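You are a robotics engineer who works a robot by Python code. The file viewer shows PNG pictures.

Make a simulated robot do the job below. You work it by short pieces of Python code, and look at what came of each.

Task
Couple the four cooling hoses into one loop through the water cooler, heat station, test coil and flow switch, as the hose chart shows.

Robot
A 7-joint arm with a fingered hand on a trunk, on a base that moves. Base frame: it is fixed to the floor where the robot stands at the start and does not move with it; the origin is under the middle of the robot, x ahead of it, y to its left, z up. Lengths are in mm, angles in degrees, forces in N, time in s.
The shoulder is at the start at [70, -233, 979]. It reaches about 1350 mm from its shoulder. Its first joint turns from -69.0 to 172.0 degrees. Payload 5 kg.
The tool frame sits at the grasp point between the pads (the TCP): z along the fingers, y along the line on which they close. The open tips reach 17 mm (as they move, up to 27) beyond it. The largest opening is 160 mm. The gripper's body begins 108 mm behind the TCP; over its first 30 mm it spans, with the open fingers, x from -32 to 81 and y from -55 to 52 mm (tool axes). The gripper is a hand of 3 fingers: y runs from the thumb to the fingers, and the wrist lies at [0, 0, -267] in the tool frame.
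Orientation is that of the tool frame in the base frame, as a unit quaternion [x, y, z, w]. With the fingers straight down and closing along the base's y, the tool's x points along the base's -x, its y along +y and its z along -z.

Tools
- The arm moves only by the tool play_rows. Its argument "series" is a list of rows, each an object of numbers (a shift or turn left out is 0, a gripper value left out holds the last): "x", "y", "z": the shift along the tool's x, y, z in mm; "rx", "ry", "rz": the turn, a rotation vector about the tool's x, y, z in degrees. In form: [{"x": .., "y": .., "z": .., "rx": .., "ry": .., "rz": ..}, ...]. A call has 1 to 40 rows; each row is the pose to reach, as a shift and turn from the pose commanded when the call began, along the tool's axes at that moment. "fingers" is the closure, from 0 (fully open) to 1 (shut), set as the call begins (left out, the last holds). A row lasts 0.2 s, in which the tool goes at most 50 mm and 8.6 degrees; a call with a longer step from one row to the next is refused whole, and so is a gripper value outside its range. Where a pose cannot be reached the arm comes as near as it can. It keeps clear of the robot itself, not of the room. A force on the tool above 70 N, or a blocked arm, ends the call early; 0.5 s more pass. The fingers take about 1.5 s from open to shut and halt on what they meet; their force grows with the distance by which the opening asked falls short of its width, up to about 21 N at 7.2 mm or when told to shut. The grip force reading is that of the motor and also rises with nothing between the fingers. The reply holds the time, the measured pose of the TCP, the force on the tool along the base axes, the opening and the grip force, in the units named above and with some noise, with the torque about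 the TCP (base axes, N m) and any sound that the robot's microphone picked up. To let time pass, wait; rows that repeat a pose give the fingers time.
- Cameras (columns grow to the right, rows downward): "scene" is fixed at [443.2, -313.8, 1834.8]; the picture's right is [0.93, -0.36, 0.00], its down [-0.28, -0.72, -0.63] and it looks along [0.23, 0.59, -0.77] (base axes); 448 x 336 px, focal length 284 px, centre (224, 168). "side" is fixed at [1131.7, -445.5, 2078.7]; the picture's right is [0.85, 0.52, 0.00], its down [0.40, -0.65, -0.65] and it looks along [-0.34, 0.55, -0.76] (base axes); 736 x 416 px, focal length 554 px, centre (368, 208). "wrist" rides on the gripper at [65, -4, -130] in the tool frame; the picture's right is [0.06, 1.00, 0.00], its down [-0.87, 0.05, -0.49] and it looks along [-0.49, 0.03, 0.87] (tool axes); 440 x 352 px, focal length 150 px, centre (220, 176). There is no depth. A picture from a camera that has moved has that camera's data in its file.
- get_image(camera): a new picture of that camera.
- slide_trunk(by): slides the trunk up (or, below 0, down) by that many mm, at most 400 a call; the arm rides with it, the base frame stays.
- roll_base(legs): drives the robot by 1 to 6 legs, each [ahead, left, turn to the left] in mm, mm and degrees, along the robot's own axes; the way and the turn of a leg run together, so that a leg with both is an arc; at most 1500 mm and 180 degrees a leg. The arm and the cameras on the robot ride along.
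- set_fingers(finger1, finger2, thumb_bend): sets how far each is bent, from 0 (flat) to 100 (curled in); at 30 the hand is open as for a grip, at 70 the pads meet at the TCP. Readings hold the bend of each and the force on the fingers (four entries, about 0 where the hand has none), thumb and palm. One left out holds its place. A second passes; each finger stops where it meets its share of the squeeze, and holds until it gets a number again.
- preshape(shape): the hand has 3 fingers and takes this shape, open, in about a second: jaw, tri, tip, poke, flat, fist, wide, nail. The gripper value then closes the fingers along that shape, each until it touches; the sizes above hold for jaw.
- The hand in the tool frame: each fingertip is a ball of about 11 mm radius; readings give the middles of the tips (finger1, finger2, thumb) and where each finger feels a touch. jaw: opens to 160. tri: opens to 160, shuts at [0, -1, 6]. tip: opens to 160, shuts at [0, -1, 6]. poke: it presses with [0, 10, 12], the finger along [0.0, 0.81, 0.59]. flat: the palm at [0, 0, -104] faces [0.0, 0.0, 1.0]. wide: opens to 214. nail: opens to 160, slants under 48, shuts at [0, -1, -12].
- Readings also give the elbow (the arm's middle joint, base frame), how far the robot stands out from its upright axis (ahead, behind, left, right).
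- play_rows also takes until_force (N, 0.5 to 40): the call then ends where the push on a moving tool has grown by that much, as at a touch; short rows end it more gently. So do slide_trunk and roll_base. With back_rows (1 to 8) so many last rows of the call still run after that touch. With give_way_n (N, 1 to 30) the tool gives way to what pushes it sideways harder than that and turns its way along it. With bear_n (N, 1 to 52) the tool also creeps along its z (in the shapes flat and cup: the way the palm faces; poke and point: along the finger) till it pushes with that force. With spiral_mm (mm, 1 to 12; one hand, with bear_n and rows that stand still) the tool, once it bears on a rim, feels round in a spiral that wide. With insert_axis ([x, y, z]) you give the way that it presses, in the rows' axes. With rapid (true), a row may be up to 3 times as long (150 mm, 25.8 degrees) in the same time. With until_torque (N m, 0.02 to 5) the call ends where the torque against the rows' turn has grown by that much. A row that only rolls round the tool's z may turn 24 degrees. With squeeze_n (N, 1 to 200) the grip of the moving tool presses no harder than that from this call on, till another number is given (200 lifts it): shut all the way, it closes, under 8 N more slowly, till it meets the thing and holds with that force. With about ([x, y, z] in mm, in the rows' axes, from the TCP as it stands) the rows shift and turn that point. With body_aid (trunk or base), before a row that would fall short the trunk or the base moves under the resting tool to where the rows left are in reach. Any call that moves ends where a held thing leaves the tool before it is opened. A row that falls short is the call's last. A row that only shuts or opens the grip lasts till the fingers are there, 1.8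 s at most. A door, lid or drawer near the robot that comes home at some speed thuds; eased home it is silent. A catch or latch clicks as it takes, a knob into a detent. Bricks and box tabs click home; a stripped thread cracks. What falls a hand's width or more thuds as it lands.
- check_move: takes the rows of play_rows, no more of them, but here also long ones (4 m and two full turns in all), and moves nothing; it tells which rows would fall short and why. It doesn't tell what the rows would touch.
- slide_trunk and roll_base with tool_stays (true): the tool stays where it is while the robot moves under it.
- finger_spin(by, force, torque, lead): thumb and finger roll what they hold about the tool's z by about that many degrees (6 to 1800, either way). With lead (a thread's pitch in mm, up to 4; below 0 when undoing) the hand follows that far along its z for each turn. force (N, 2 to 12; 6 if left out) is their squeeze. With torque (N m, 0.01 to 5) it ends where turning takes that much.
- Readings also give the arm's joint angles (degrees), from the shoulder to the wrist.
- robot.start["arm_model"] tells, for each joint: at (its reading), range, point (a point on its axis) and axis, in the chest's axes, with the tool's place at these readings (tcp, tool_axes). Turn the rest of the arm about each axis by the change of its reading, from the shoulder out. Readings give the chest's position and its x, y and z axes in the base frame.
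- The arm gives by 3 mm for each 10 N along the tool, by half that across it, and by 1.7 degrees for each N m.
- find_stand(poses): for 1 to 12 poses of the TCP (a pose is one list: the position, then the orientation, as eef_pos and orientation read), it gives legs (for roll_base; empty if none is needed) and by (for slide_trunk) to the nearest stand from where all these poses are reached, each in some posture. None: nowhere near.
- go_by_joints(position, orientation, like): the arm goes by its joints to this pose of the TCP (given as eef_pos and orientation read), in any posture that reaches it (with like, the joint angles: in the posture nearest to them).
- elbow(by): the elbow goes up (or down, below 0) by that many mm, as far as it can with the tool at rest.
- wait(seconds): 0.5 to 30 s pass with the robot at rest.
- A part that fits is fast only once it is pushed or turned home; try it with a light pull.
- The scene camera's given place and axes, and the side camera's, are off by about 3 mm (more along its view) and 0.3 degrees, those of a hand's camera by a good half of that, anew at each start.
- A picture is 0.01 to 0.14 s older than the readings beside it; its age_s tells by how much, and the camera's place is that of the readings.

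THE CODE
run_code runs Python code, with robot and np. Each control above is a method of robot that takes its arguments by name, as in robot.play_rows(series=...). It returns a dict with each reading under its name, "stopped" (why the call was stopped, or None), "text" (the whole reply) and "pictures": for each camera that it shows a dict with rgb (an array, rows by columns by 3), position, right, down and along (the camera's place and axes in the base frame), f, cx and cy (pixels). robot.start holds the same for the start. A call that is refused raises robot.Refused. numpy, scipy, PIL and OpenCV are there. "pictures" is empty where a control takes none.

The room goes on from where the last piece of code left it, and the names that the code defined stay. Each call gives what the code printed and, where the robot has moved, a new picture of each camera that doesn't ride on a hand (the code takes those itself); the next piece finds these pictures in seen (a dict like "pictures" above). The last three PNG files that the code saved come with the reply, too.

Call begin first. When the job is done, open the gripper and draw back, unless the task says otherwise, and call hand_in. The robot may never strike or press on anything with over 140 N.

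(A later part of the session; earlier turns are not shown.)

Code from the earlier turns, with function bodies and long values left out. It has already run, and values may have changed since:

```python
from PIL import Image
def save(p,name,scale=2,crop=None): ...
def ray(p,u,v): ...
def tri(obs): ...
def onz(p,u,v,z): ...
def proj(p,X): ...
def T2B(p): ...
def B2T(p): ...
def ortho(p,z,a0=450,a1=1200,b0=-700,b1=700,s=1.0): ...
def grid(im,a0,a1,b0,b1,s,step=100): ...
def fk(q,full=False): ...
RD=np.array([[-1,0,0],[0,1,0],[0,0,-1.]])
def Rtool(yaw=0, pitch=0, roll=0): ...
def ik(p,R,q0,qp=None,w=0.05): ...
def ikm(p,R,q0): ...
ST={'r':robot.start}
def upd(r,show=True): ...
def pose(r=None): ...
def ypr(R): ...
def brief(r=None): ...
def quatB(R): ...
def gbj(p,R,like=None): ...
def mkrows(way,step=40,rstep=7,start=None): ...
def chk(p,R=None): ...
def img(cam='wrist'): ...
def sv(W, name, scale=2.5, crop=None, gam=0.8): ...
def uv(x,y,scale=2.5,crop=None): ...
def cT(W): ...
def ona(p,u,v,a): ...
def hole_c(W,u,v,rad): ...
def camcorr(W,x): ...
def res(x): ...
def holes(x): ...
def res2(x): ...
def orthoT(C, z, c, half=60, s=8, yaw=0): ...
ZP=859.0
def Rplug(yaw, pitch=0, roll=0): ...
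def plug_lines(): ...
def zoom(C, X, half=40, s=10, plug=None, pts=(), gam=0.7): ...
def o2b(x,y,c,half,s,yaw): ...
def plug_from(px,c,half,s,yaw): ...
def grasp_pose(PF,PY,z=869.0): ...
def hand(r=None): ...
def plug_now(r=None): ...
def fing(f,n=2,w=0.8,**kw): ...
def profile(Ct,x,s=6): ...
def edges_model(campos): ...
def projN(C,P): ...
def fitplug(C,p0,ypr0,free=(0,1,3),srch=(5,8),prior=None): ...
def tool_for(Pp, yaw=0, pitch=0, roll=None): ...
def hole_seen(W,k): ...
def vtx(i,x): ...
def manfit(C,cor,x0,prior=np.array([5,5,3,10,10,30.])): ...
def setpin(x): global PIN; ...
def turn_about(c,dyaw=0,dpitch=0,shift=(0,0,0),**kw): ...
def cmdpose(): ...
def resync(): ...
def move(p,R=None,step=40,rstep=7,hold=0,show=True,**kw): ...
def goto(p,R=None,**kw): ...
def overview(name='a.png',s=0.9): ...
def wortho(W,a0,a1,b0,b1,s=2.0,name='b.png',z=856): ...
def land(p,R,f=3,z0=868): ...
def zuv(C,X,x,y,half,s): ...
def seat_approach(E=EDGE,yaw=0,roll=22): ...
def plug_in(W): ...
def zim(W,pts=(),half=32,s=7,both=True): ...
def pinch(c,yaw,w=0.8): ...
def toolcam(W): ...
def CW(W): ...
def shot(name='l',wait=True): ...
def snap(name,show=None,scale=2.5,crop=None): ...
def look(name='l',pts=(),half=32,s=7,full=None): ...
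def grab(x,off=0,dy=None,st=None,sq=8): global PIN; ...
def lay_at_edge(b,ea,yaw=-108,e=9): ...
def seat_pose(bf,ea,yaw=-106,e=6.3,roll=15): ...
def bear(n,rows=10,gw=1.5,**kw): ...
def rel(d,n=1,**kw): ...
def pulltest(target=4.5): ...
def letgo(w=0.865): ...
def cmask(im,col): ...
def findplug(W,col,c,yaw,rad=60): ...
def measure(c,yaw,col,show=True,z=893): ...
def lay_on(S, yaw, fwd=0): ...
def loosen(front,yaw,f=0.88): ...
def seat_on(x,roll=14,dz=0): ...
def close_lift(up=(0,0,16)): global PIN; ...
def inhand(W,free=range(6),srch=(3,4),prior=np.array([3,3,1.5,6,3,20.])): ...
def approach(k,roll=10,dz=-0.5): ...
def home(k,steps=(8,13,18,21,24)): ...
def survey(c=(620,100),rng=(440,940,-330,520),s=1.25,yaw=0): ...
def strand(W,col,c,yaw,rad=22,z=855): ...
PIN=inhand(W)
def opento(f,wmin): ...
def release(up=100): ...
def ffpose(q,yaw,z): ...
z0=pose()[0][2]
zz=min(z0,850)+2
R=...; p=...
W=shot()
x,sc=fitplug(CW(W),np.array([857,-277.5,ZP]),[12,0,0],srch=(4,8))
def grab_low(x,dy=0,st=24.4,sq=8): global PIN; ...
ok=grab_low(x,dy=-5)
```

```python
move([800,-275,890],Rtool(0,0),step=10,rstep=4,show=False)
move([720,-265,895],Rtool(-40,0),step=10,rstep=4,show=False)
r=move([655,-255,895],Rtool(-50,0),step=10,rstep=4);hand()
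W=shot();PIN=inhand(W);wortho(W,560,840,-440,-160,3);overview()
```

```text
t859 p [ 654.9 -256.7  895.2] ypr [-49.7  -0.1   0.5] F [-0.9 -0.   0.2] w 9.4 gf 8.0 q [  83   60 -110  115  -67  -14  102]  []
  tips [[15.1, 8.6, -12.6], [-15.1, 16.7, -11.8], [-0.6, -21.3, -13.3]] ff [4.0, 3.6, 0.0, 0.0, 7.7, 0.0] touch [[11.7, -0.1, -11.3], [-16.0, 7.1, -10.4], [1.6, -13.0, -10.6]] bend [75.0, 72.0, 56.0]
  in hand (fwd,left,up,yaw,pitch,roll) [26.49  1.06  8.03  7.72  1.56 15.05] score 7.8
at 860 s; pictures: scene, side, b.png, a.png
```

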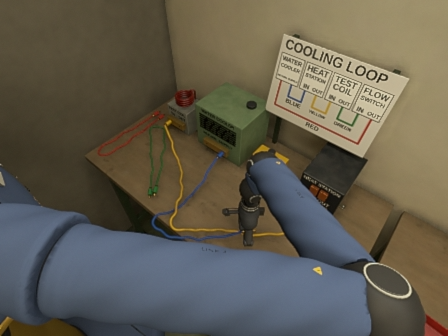

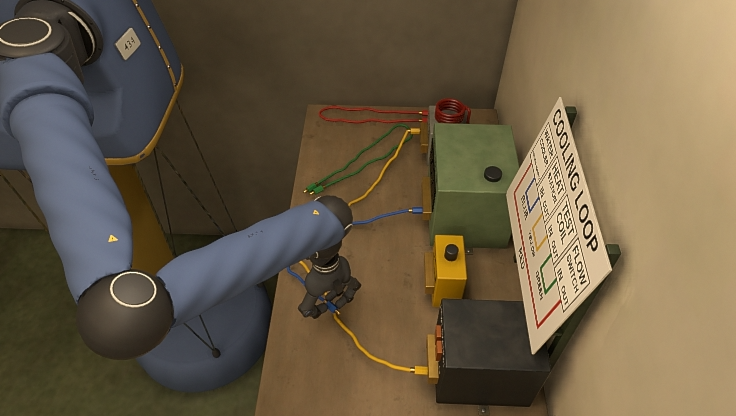

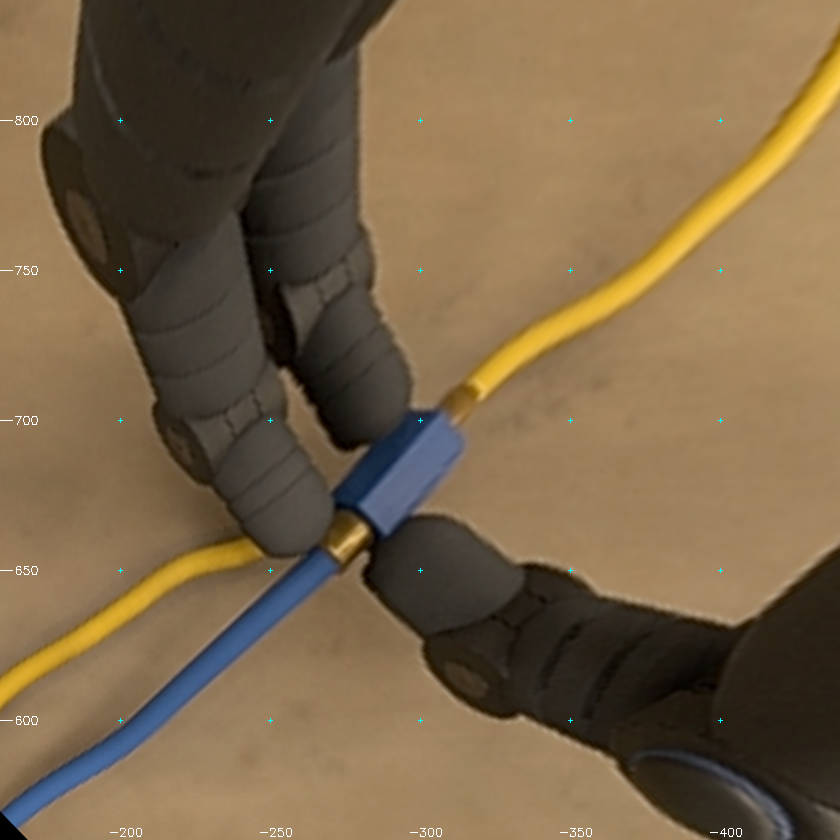

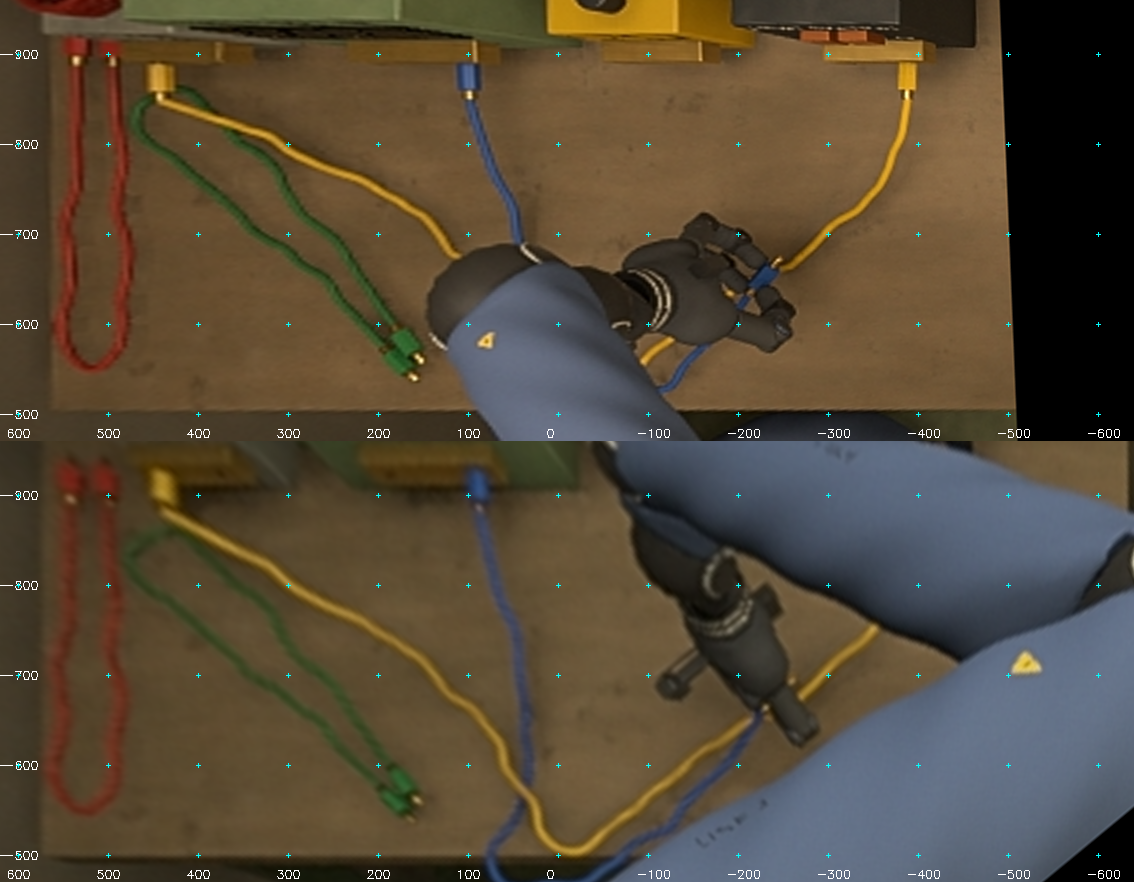

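```python
r=move([670,-232,895],Rtool(-50,0),step=10,rstep=4)
W=shot();c,y=strand(W,'y',(700,-303),-45,rad=20);wortho(W,600,800,-400,-180,4)
```

```text
t861 p [ 670.2 -232.   895. ] ypr [-49.7   0.2  -0.4] F [ 0.9 -0.3  0.3] w 9.0 gf 7.6 q [  82   56 -110  114  -68  -14  104]  []
strand [ 699.49 -303.85] yaw -48.0 width 7.5 n 1160
at 861 s; pictures: scene, side, b.png
```

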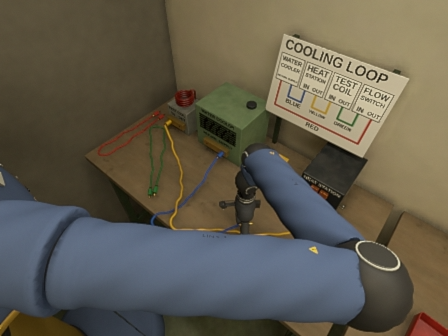

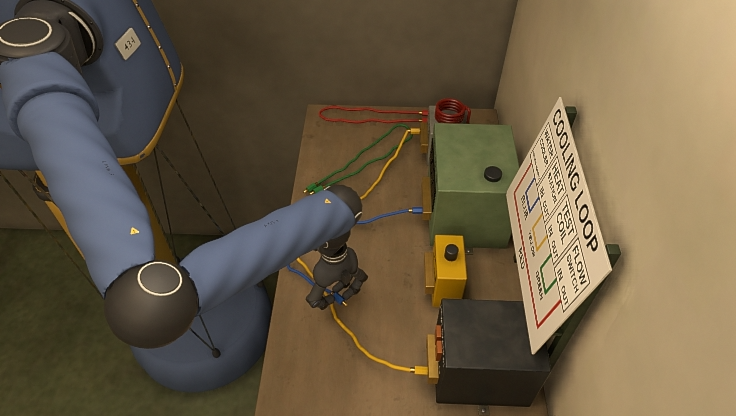

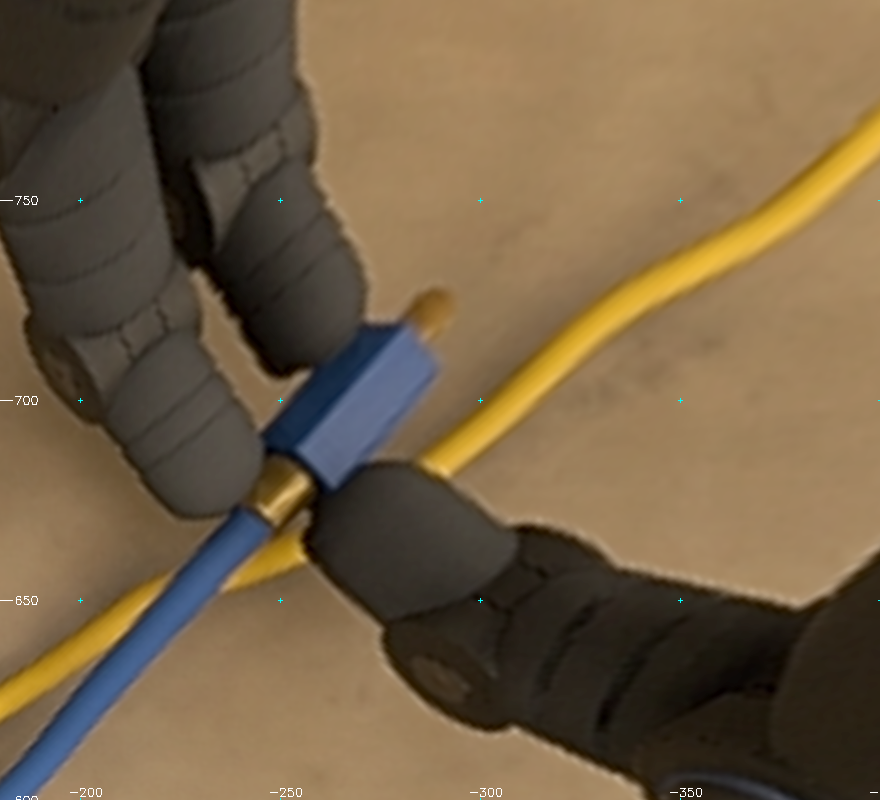

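```python
def on_rope(c,y,dy=None,side=0):
    global PIN
    fw=RD@PIN[1][:,0];d=np.degrees(np.arctan2(fw[1],fw[0]));dy=(d-4)/2 if dy is None else dy
    cen=PIN[0]-14*PIN[1][:,0]
    R=Rtool(y-dy,0,0.5);p=np.array([c[0],c[1],867.])-R@cen+R[:,1]*side
    goto([p[0],p[1],880],R,step=8,rstep=3)
    goto([p[0],p[1],866],R,step=4)
    r=move([p[0],p[1],853],R,step=1,until_force=2);hand()
    r=upd(robot.wait(seconds=0.5),False);print('z',pose()[0][2],B2T(r['mean force']))
    W=shot(wait=False);PIN=inhand(W);return W
def light(f=0.914):
    global PIN
    resync();fing(f,w=0.5);brief()
    W=shot();hand();PIN=inhand(W,srch=(4,12));return W
def sink(dz):
    global PIN
    r=rel([0,0,dz],2);r=upd(robot.wait(seconds=0.5));print(B2T(r['mean force']))
    W=shot(wait=False);hand();PIN=inhand(W,srch=(3,8));return W
W=on_rope(c,y);Image.fromarray(zim(W,half=34,s=7)).save('a.png')
```

```text
t864 p [ 690.6 -292.6  880.7] ypr [-49.7   0.    0.6] F [-0.7  0.2  0. ] w 9.0 gf 7.9 q [  82   60 -110  109  -65  -12   95]  []
t865 p [ 691.7 -293.6  865.8] ypr [-49.7   0.    0.6] F [ 0.1 -0.6 -0.5] w 9.0 gf 7.6 q [  81   60 -110  108  -64  -13   94]  []
t868 p [ 689.5 -295.   856.9] ypr [-49.7   0.    0.6] F [-0.1 -0.5  0.1] w 9.3 gf 8.0 q [  80   60 -111  107  -62  -13   94] STOP:stopped in row 12: the force on the tool changed by as much as was asked; the commanded pose now lies on the row's line, as far along as the tool got []
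  tips [[15.1, 8.6, -12.6], [-14.9, 15.4, -12.0], [-0.6, -21.3, -13.3]] ff [4.3, 3.8, 0.0, 0.0, 8.3, 0.0] touch [[14.1, 0.9, -11.5], [-16.0, 7.9, -11.9], [1.2, -12.5, -10.0]] bend [75.0, 72.0, 56.0]
z 855.5 [-0.82  0.05  0.57]
  in hand (fwd,left,up,yaw,pitch,roll) [26.83  0.84  7.6   7.34  1.66 16.38] score 7.0
at 869 s; pictures: scene, side, a.png
```

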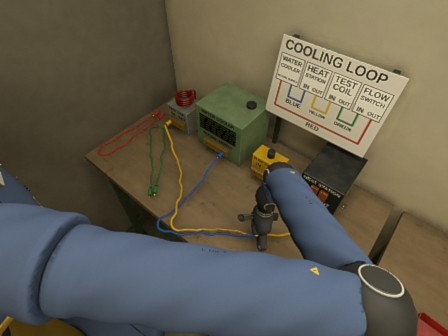

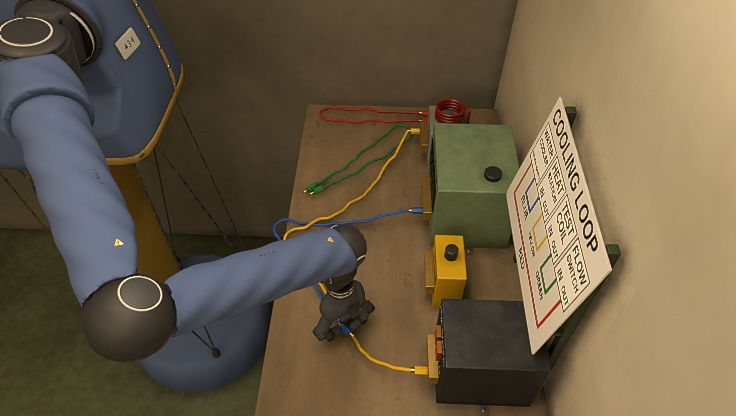

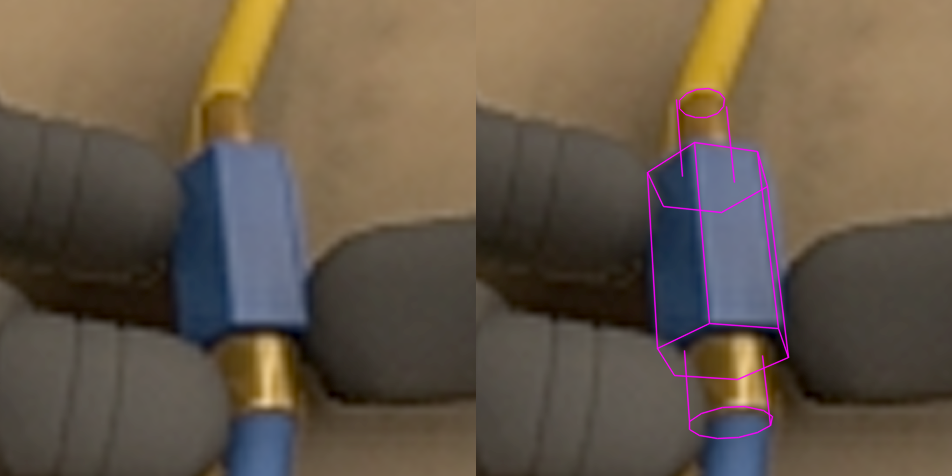

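```python
p,R=pose();resync()
goto([p[0],p[1],868],R,step=3)
W=shot();hand();PIN=inhand(W)
Image.fromarray(zoom(CW(W),np.array([*c,857.]),60,5,None,[np.array([*c,855.])+Rplug(y)[:,0]*k for k in (-70,-50,-30,30,50,70)])).save('a.png')
```

```text
t871 p [ 690.4 -294.9  867.3] ypr [-49.7   0.    0.6] F [-0.5 -0.2 -0.9] w 9.2 gf 7.9 q [  81   60 -110  108  -64  -13   94]  []
  tips [[15.1, 8.6, -12.6], [-14.9, 15.4, -12.0], [-0.6, -21.3, -13.3]] ff [4.4, 3.6, 0.0, 0.0, 8.0, 0.0] touch [[14.1, 0.5, -10.8], [-15.2, 7.5, -12.2], [1.4, -13.1, -9.9]] bend [75.0, 72.0, 56.0]
  in hand (fwd,left,up,yaw,pitch,roll) [27.14  0.82  6.98  7.41  1.4  15.7 ] score 7.0
at 871 s; pictures: scene, side, a.png
```

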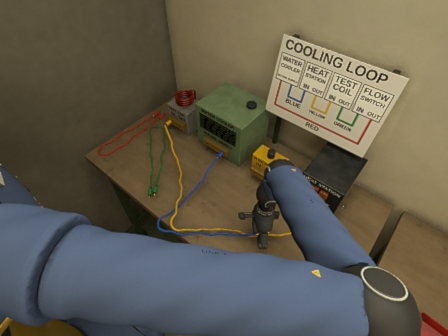

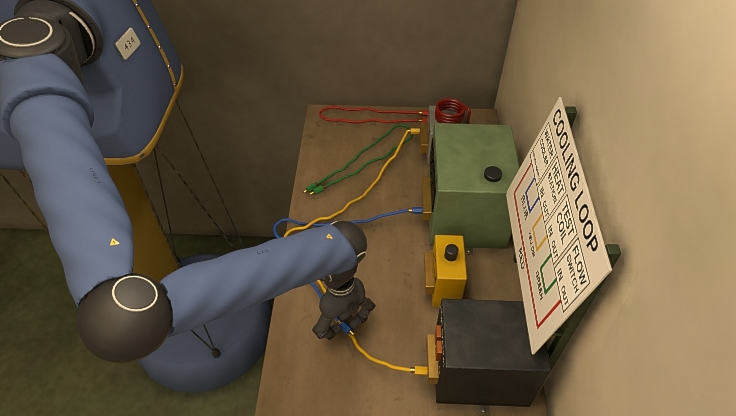

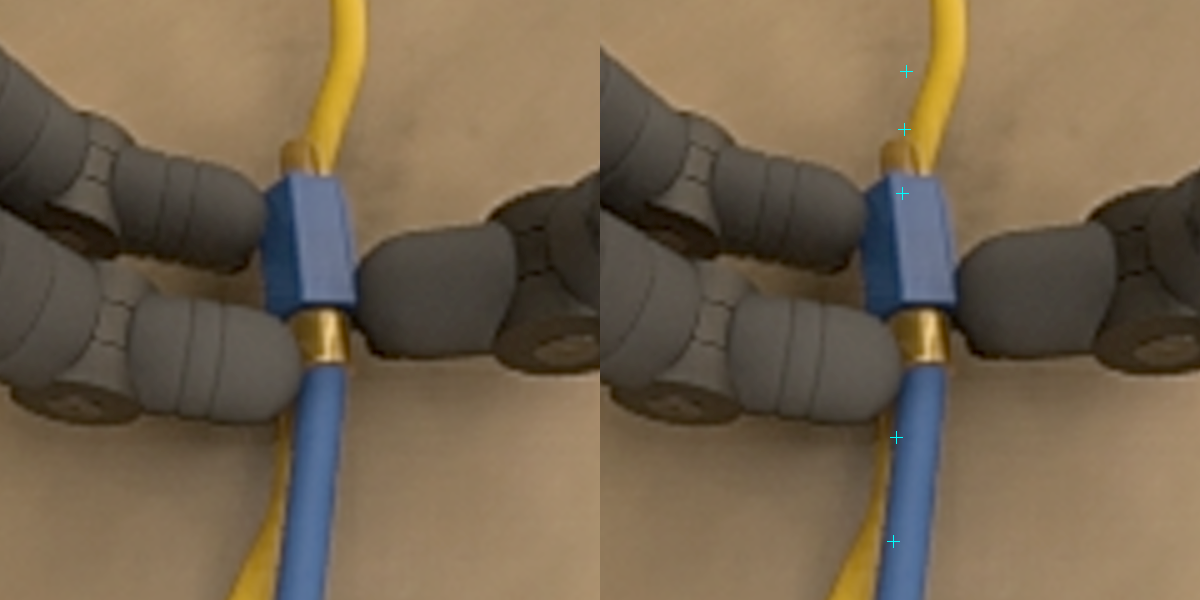

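```python
p,R=cmdpose();p=p+R[:,1]*1.5
move([p[0],p[1],862],R,step=2,show=False)
r=move([p[0],p[1],852],R,step=1,until_force=2.5);hand()
r=upd(robot.wait(seconds=0.8),False);print('z',pose()[0][2],B2T(r['mean force']))
PIN=(RD@np.array([25.5,0.9,9.2]),PIN[1])
W=shot(wait=False);PIN=inhand(W);Image.fromarray(zim(W,half=44,s=6)).save('a.png')
```

```text
t875 p [ 691.9 -293.8  856.2] ypr [-49.7   0.    0.6] F [-0.7  0.   1.6] w 9.4 gf 8.2 q [  80   60 -110  107  -63  -13   94] STOP:stopped in row 10: the force on the tool changed by as much as was asked; the commanded pose now lies on the row's line, as far along as the tool got []
  tips [[15.1, 8.6, -12.6], [-14.9, 15.4, -12.0], [-0.6, -21.3, -13.3]] ff [4.4, 3.6, 0.1, 0.0, 8.6, 0.1] touch [[14.5, 0.8, -11.9], [-16.2, 8.1, -12.4], [0.9, -13.3, -10.2]] bend [75.0, 72.0, 56.0]
z 856.2 [-0.76  0.41  0.87]
  in hand (fwd,left,up,yaw,pitch,roll) [26.84  0.25  8.14  5.91  2.54 15.57] score 6.9
at 875 s; pictures: scene, side, a.png
```

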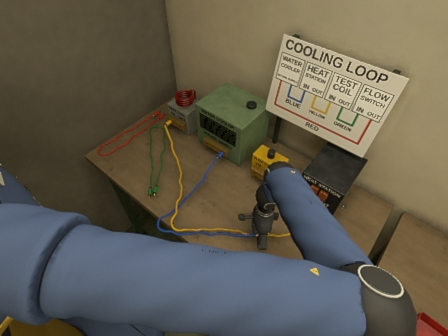

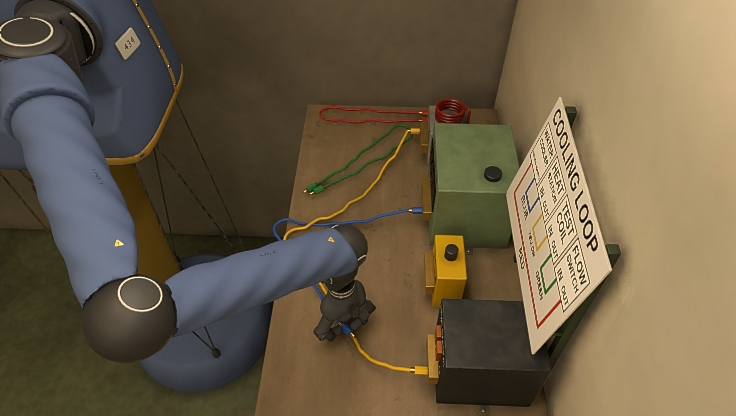

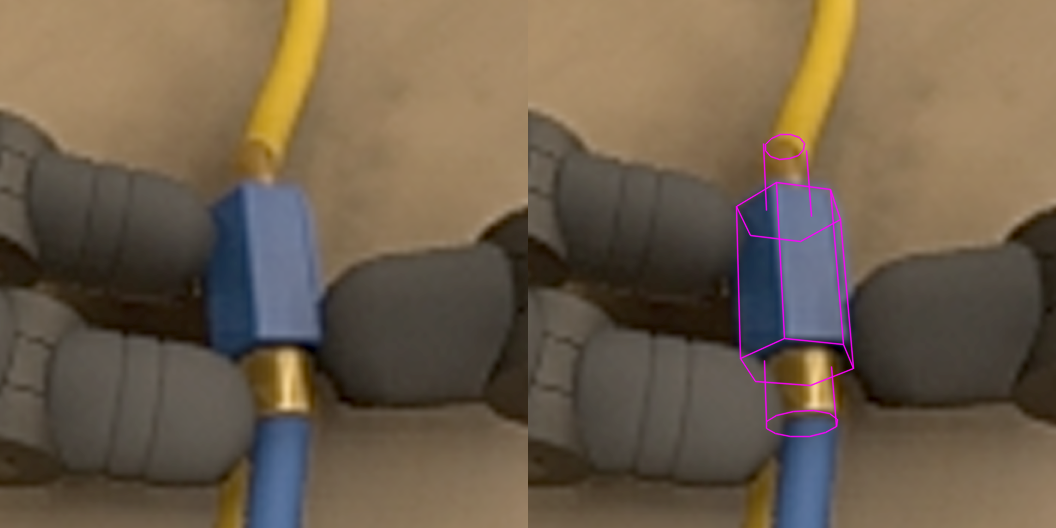

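```python
W=light(0.918);Image.fromarray(zim(W,half=44,s=6)).save('a.png')
```

```text
t877 p [ 691.8 -293.5  855.8] ypr [-49.7   0.    0.6] F [ 0.3 -0.9  0.7] w 13.7 gf 0.1 q [  80   60 -110  107  -63  -13   94]  []
  tips [[15.6, 17.0, -11.8], [-15.1, 16.7, -12.6], [0.4, -19.0, -13.1]] ff [0.4, 0.7, 0.0, 0.1, 1.0, 0.0] touch [[12.9, 6.7, -10.8], [-14.9, 7.0, -14.0], [-0.1, -8.3, -11.2]] bend [72.0, 72.0, 58.0]
  in hand (fwd,left,up,yaw,pitch,roll) [28.92 -0.67  9.6  -6.17  5.03 20.97] score 7.6
at 878 s; pictures: scene, side, a.png
```

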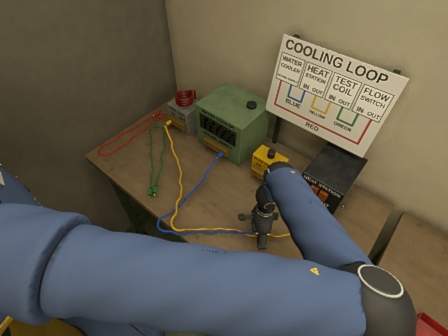

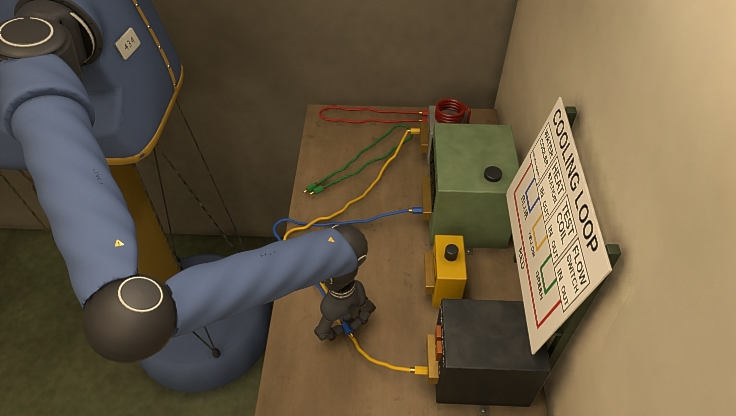

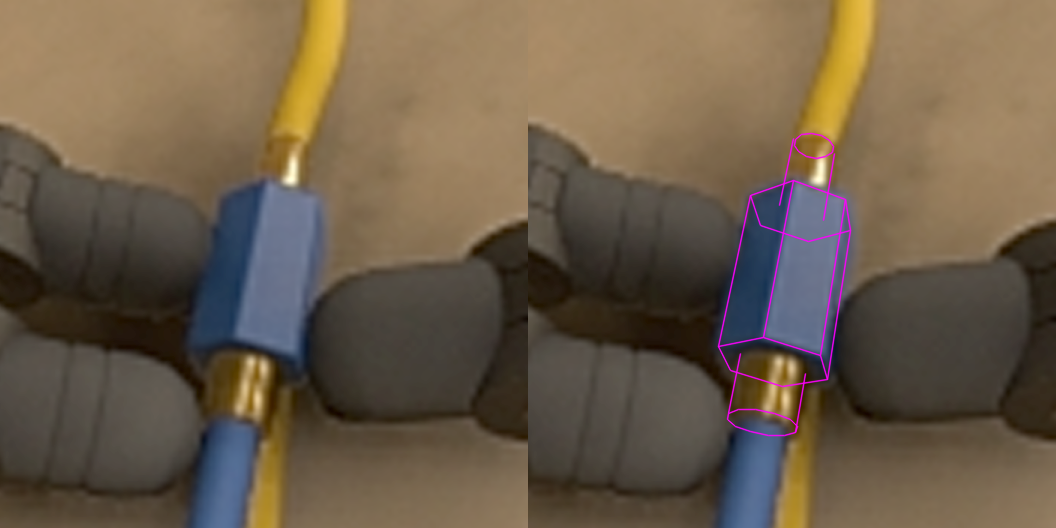

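```python
def sink(dz,fw=0,lf=0):
    global PIN
    R=pose()[1];d=-R[:,0]*fw+R[:,1]*lf;d[2]=dz
    r=rel(d,2);r=upd(robot.wait(seconds=0.5));print(B2T(r['mean force']))
    W=shot(wait=False);hand();PIN=inhand(W,srch=(3,8));return W
PIN=(RD@np.array([27.5,-0.7,11]),PIN[1])
W=sink(-1.5,2.0);Image.fromarray(zim(W,half=36,s=7)).save('a.png')
```

```text
t879 p [ 695.1 -293.7  853.8] ypr [-49.7   0.    0.6] F [-0.1  0.8  0.1] w 13.1 gf 0.0 q [  80   59 -110  106  -62  -13   94]  []
[-0.39  0.29  0.79]
  tips [[15.6, 17.0, -11.8], [-15.1, 16.7, -12.6], [-0.1, -18.9, -11.7]] ff [0.6, 0.7, 0.0, 0.0, 1.3, 0.0] touch [[14.7, 7.7, -12.8], [-13.9, 7.5, -13.0], [-0.9, -7.5, -12.2]] bend [72.0, 72.0, 58.0]
  in hand (fwd,left,up,yaw,pitch,roll) [27.81 -0.32 12.27 -5.62  4.84 20.49] score 8.1
at 879 s; pictures: scene, side, a.png
```

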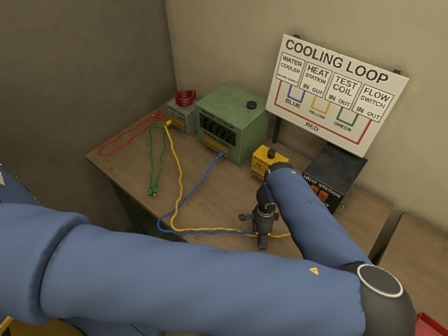

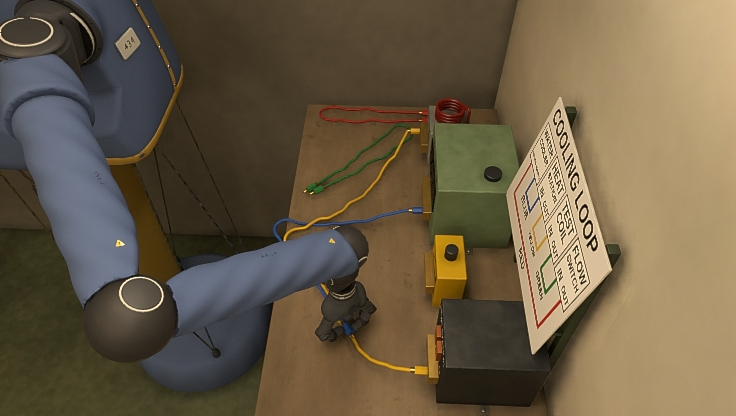

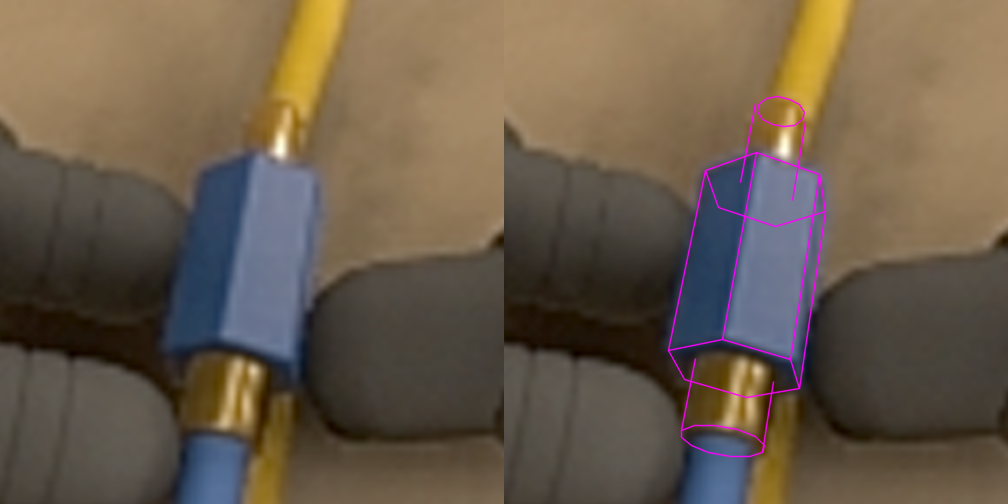

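```python
W=light(0.897);A=zim(W,half=36,s=6)
Image.fromarray(A).save('a.png')
```

```text
t881 p [ 695.1 -293.7  853.6] ypr [-49.7   0.    0.6] F [-0.7  0.3 -0.1] w 16.2 gf 0.0 q [  80   59 -110  106  -62  -13   94]  []
  tips [[14.4, 19.1, -12.0], [-15.4, 19.3, -11.3], [0.0, -21.3, -13.7]] ff [0.0, 0.2, 0.1, 0.0, 0.1, 0.1] touch None bend [71.0, 71.0, 57.0]
  in hand (fwd,left,up,yaw,pitch,roll) [27.46  0.55 13.94 -2.47  5.52 49.13] score 8.5
at 881 s; pictures: scene, side, a.png
```

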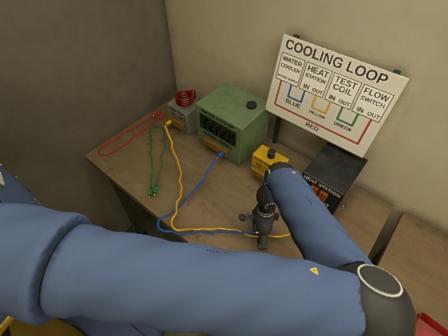

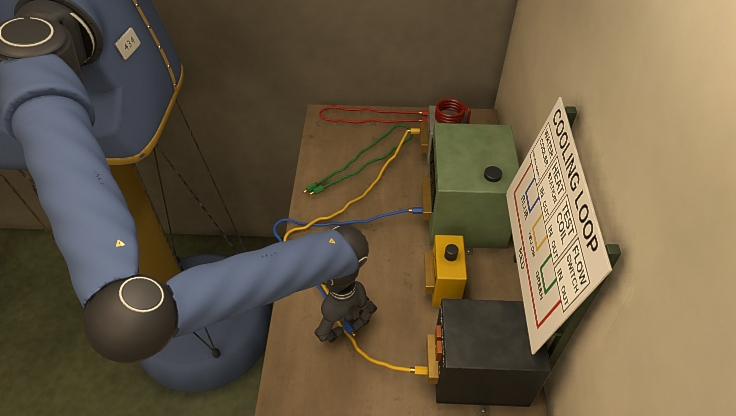

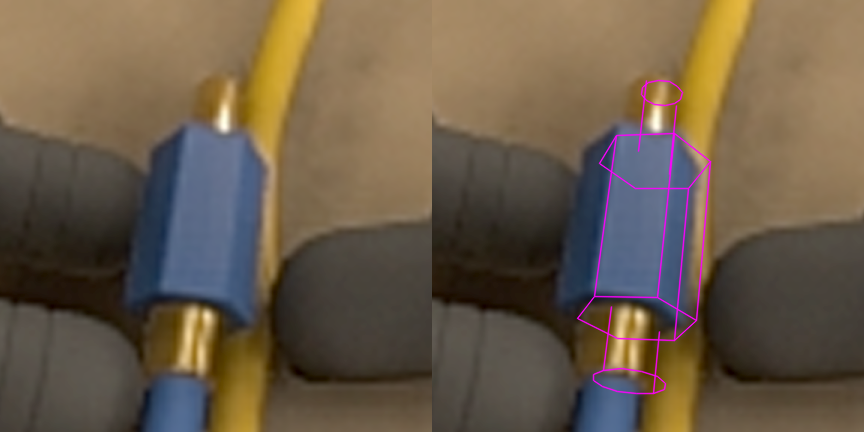

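```python
def refit(W,guesses,srch=(3,4)):
    global PIN
    best=None
    for g in guesses:
        PIN=(RD@np.array(g[:3],float),RD@Rplug(*g[3:]));Q=inhand(W,srch=srch,prior=np.array([4,4,2,10,4,20.]))
        if best is None or ST['sc']>best[0]: best=(ST['sc'],Q)
    PIN=best[1]
refit(W,[(29,2.5,12,-4,3,12)],srch=(1.25,0));A=zim(W,half=36,s=6)
W=sink(0,5.0);refit(W,[(25,2.5,12,-4,3,12),(28,2.5,12,-4,3,12)],srch=(1.25,0));Image.fromarray(np.vstack([A,zim(W,half=36,s=6)])).save('a.png')
```

```text
in hand (fwd,left,up,yaw,pitch,roll) [26.6   2.5  16.16 -3.83  5.26  6.58] score 8.2
t882 p [ 698.1 -298.3  852.5] ypr [-49.7   0.    0.6] F [ 0.6  0.2 -0.6] w 16.3 gf 0.0 q [  80   59 -110  106  -62  -13   93]  []
[-0.11  0.36  0.1 ]
  tips [[14.4, 19.1, -12.0], [-15.4, 19.3, -11.3], [0.0, -21.3, -13.7]] ff [0.3, 0.1, 0.0, 0.0, 0.1, 0.0] touch None bend [71.0, 71.0, 57.0]
  in hand (fwd,left,up,yaw,pitch,roll) [23.04 -0.49 15.26 -1.08  4.49 24.23] score 7.3
  in hand (fwd,left,up,yaw,pitch,roll) [20.92  2.79 16.95 -3.37  4.94  4.69] score 8.1
  in hand (fwd,left,up,yaw,pitch,roll) [20.96  2.82 16.89 -3.27  5.02  4.79] score 8.0
at 883 s; pictures: scene, side, a.png
```

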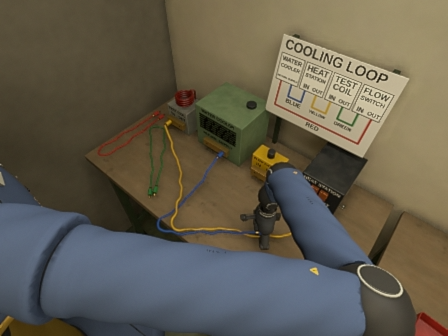

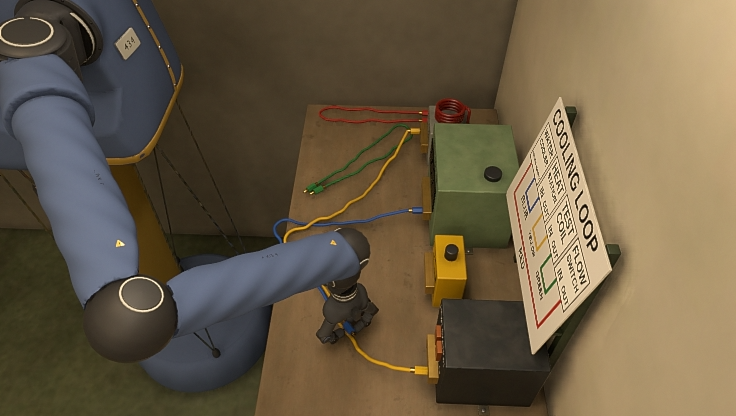

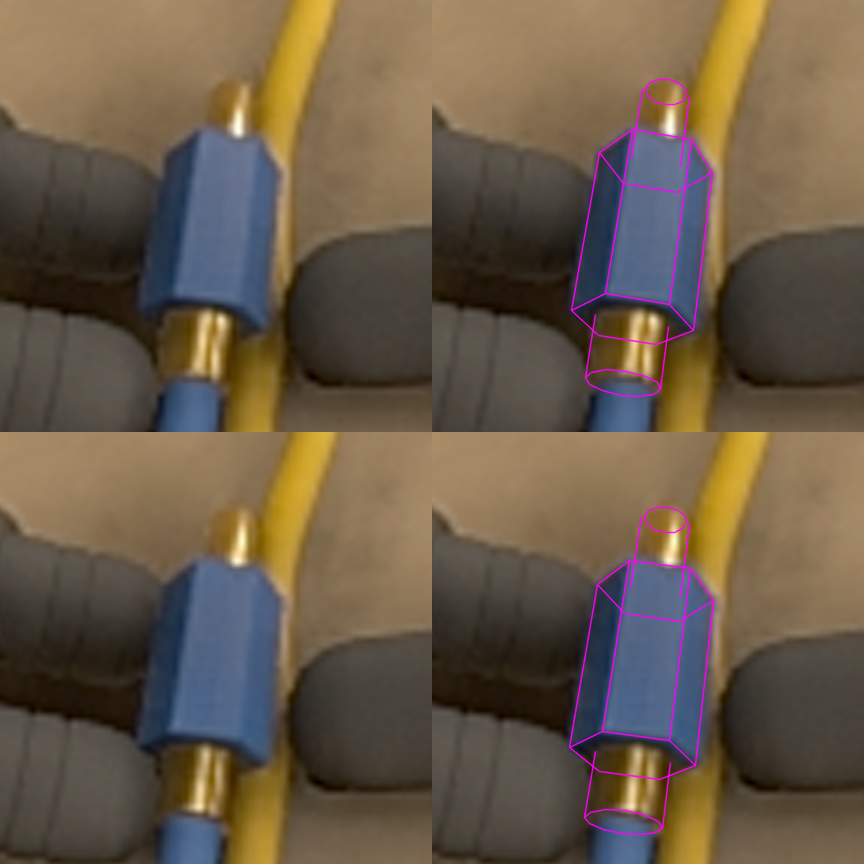

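```python
W=light(0.921);refit(W,[(23,0,14,-4,3,22)],srch=(1.25,0));Image.fromarray(zim(W,half=36,s=7)).save('a.png')
```

```text
t884 p [ 698.1 -298.3  852.5] ypr [-49.7   0.    0.6] F [0.1 1.  0.2] w 14.5 gf 5.0 q [  80   59 -110  106  -62  -13   93]  []
  tips [[14.4, 16.6, -11.7], [-14.2, 18.1, -12.6], [-0.4, -17.1, -14.6]] ff [1.5, 0.9, 0.1, 0.1, 2.2, 0.1] touch [[11.5, 10.3, -16.0], [-13.5, 8.4, -16.8], [0.3, -6.2, -17.7]] bend [72.0, 72.0, 58.0]
  in hand (fwd,left,up,yaw,pitch,roll) [21.02  2.57 19.44 -3.15  6.1   3.35] score 7.8
  in hand (fwd,left,up,yaw,pitch,roll) [21.24  2.61 19.11 -3.1   6.19 63.33] score 7.5
at 884 s; pictures: scene, side, a.png
```

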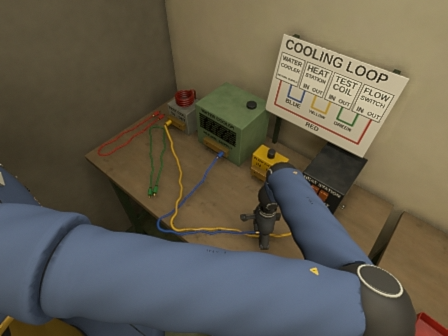

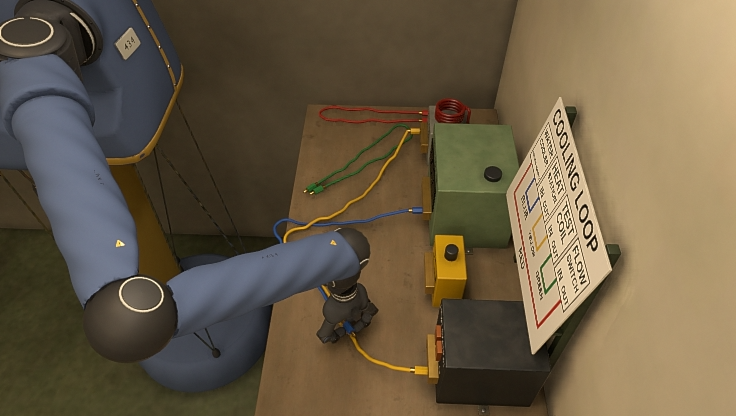

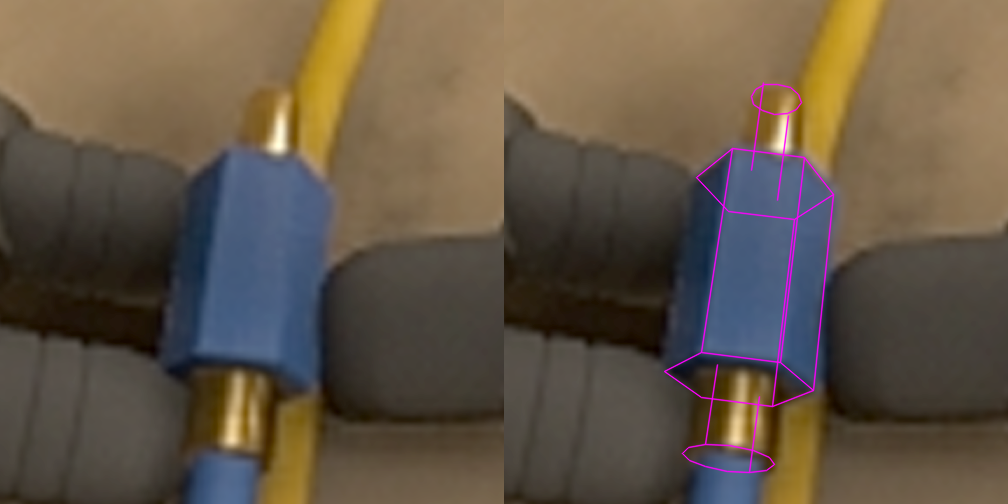

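```python
W=light(0.897)
W=sink(5.5,-3.5);refit(W,[(24.5,2.5,11.5,-4,3,5)],srch=(1.25,0));A=zim(W,half=36,s=6)
W=light(0.917);refit(W,[(24.5,0,11.5,-4,3,15)],srch=(1.25,0));Image.fromarray(np.vstack([A,zim(W,half=36,s=6)])).save('a.png')
```

```text
t886 p [ 698.2 -298.3  852.6] ypr [-49.7   0.    0.6] F [-0.5  0.6  0.5] w 16.6 gf 0.0 q [  80   59 -110  106  -62  -13   93]  []
  tips [[15.1, 19.3, -12.2], [-15.0, 19.8, -11.9], [-0.2, -20.6, -13.3]] ff [0.1, 0.0, 0.1, 0.0, 0.0, 0.1] touch None bend [71.0, 71.0, 56.0]
  in hand (fwd,left,up,yaw,pitch,roll) [18.93  0.85 19.51 -4.78  3.33 60.47] score 7.5
t888 p [ 696.4 -295.9  858.7] ypr [-49.7   0.    0.6] F [ 0.2 -0.1  0.4] w 16.6 gf 0.0 q [  80   60 -110  106  -63  -13   94]  []
[-0.07  0.03 -0.28]
  tips [[15.1, 19.3, -12.2], [-15.0, 19.8, -11.9], [-0.2, -20.6, -13.3]] ff [0.0, 0.1, 0.1, 0.0, 0.0, 0.1] touch None bend [71.0, 71.0, 56.0]
  in hand (fwd,left,up,yaw,pitch,roll) [18.63 -0.37 17.66 -5.92  1.23 63.42] score 7.3
  in hand (fwd,left,up,yaw,pitch,roll) [22.2  -0.23 13.62 -5.4   3.53  1.96] score 7.6
t890 p [ 696.4 -295.9  858.6] ypr [-49.7   0.    0.6] F [-0.1 -0.  -0.4] w 13.7 gf 2.6 q [  80   60 -110  106  -63  -13   94]  []
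  tips [[15.0, 17.3, -11.9], [-15.2, 19.3, -10.4], [0.3, -19.2, -12.1]] ff [0.8, 1.3, 0.0, 0.1, 2.0, 0.0] touch [[16.2, 7.5, -9.8], [-13.6, 9.5, -13.4], [-0.8, -8.9, -9.9]] bend [72.0, 71.0, 58.0]
  in hand (fwd,left,up,yaw,pitch,roll) [23.12  0.15 12.32 -6.48  5.5   5.93] score 7.6
  in hand (fwd,left,up,yaw,pitch,roll) [23.91  0.18 11.24 -6.75  6.1   6.83] score 7.6
at 891 s; pictures: scene, side, a.png
```

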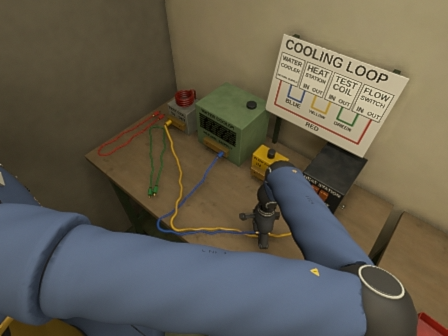

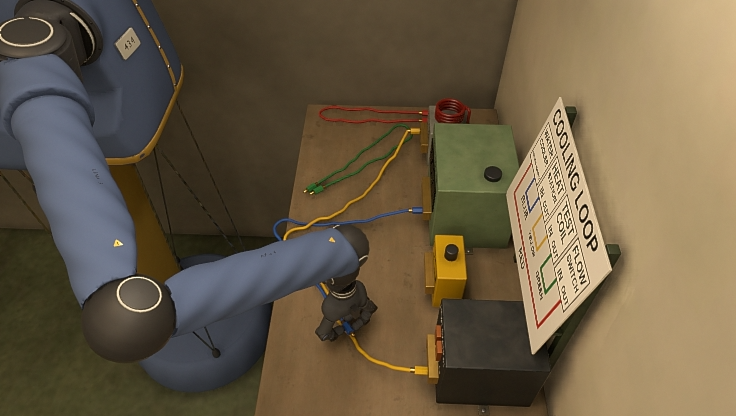

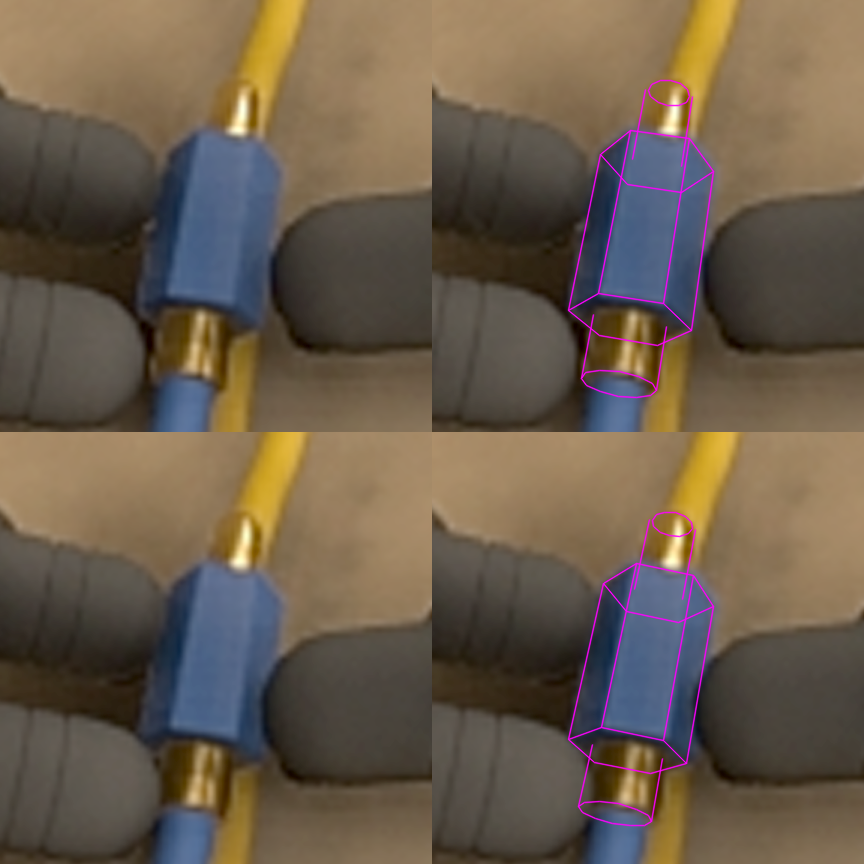

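```python
W=sink(-2.5,0,-0.7);A=zim(W,half=36,s=6)
W=sink(-2,0,-1.0);Image.fromarray(np.vstack([A,zim(W,half=36,s=6)])).save('a.png')
```

```text
t892 p [ 695.4 -297.   856.6] ypr [-49.7   0.    0.6] F [ 0.2  1.  -0.2] w 14.2 gf 2.5 q [  80   60 -110  106  -63  -13   93]  []
[0.23 0.41 0.22]
  tips [[15.0, 17.3, -11.9], [-15.4, 17.2, -12.3], [0.3, -19.2, -12.1]] ff [0.8, 1.6, 0.1, 0.0, 2.2, 0.0] touch [[15.9, 7.7, -9.8], [-13.6, 9.1, -13.6], [-1.5, -8.8, -10.7]] bend [72.0, 71.0, 58.0]
  in hand (fwd,left,up,yaw,pitch,roll) [24.    0.16 11.08 -7.2   5.85  7.45] score 7.5
t894 p [ 694.9 -296.9  855.2] ypr [-49.7   0.    0.6] F [1.8 0.8 2.8] w 14.0 gf 2.4 q [  80   60 -110  106  -63  -13   93]  []
[0.7  0.37 1.57]
  tips [[15.0, 17.3, -11.9], [-15.4, 17.2, -12.3], [0.3, -19.2, -12.1]] ff [1.3, 1.8, 0.0, 0.1, 2.6, 0.0] touch [[15.6, 8.0, -11.4], [-13.8, 8.8, -13.8], [-0.8, -8.9, -11.2]] bend [72.0, 71.0, 58.0]
  in hand (fwd,left,up,yaw,pitch,roll) [24.25  0.23 11.04 -7.06  4.57  7.59] score 7.6
at 894 s; pictures: scene, side, a.png
```

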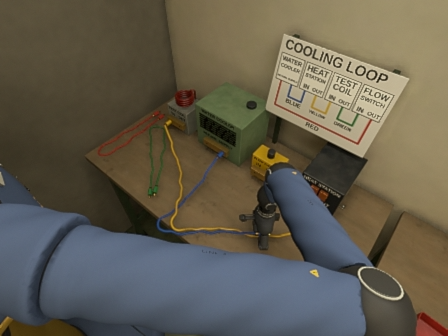

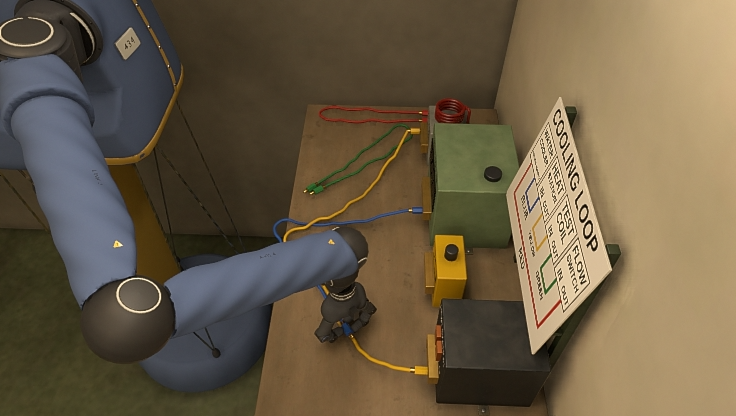

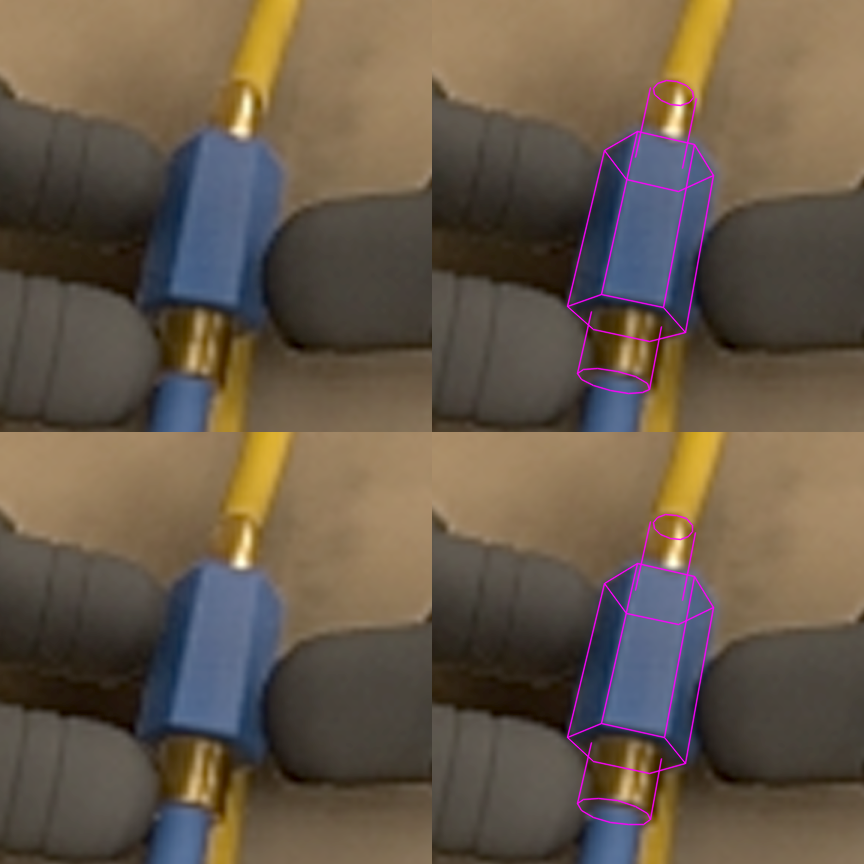

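```python
W=sink(-1.5,0,-1.0);A=zim(W,half=36,s=6)
Image.fromarray(A).save('a.png')
```

```text
t895 p [ 693.5 -298.2  853.4] ypr [-49.7   0.    0.6] F [-0.6 -0.3  1. ] w 14.0 gf 3.6 q [  80   60 -110  106  -63  -13   93]  []
[-0.64 -0.09  1.08]
  tips [[15.0, 17.3, -11.9], [-15.4, 17.2, -12.3], [0.3, -19.2, -12.1]] ff [0.9, 1.4, 0.1, 0.0, 3.0, 0.1] touch [[16.1, 8.1, -12.0], [-13.9, 9.0, -13.8], [-1.3, -8.7, -11.3]] bend [72.0, 72.0, 58.0]
  in hand (fwd,left,up,yaw,pitch,roll) [24.68 -0.   11.04 -7.18  4.6   8.91] score 7.9
at 895 s; pictures: scene, side, a.png
```

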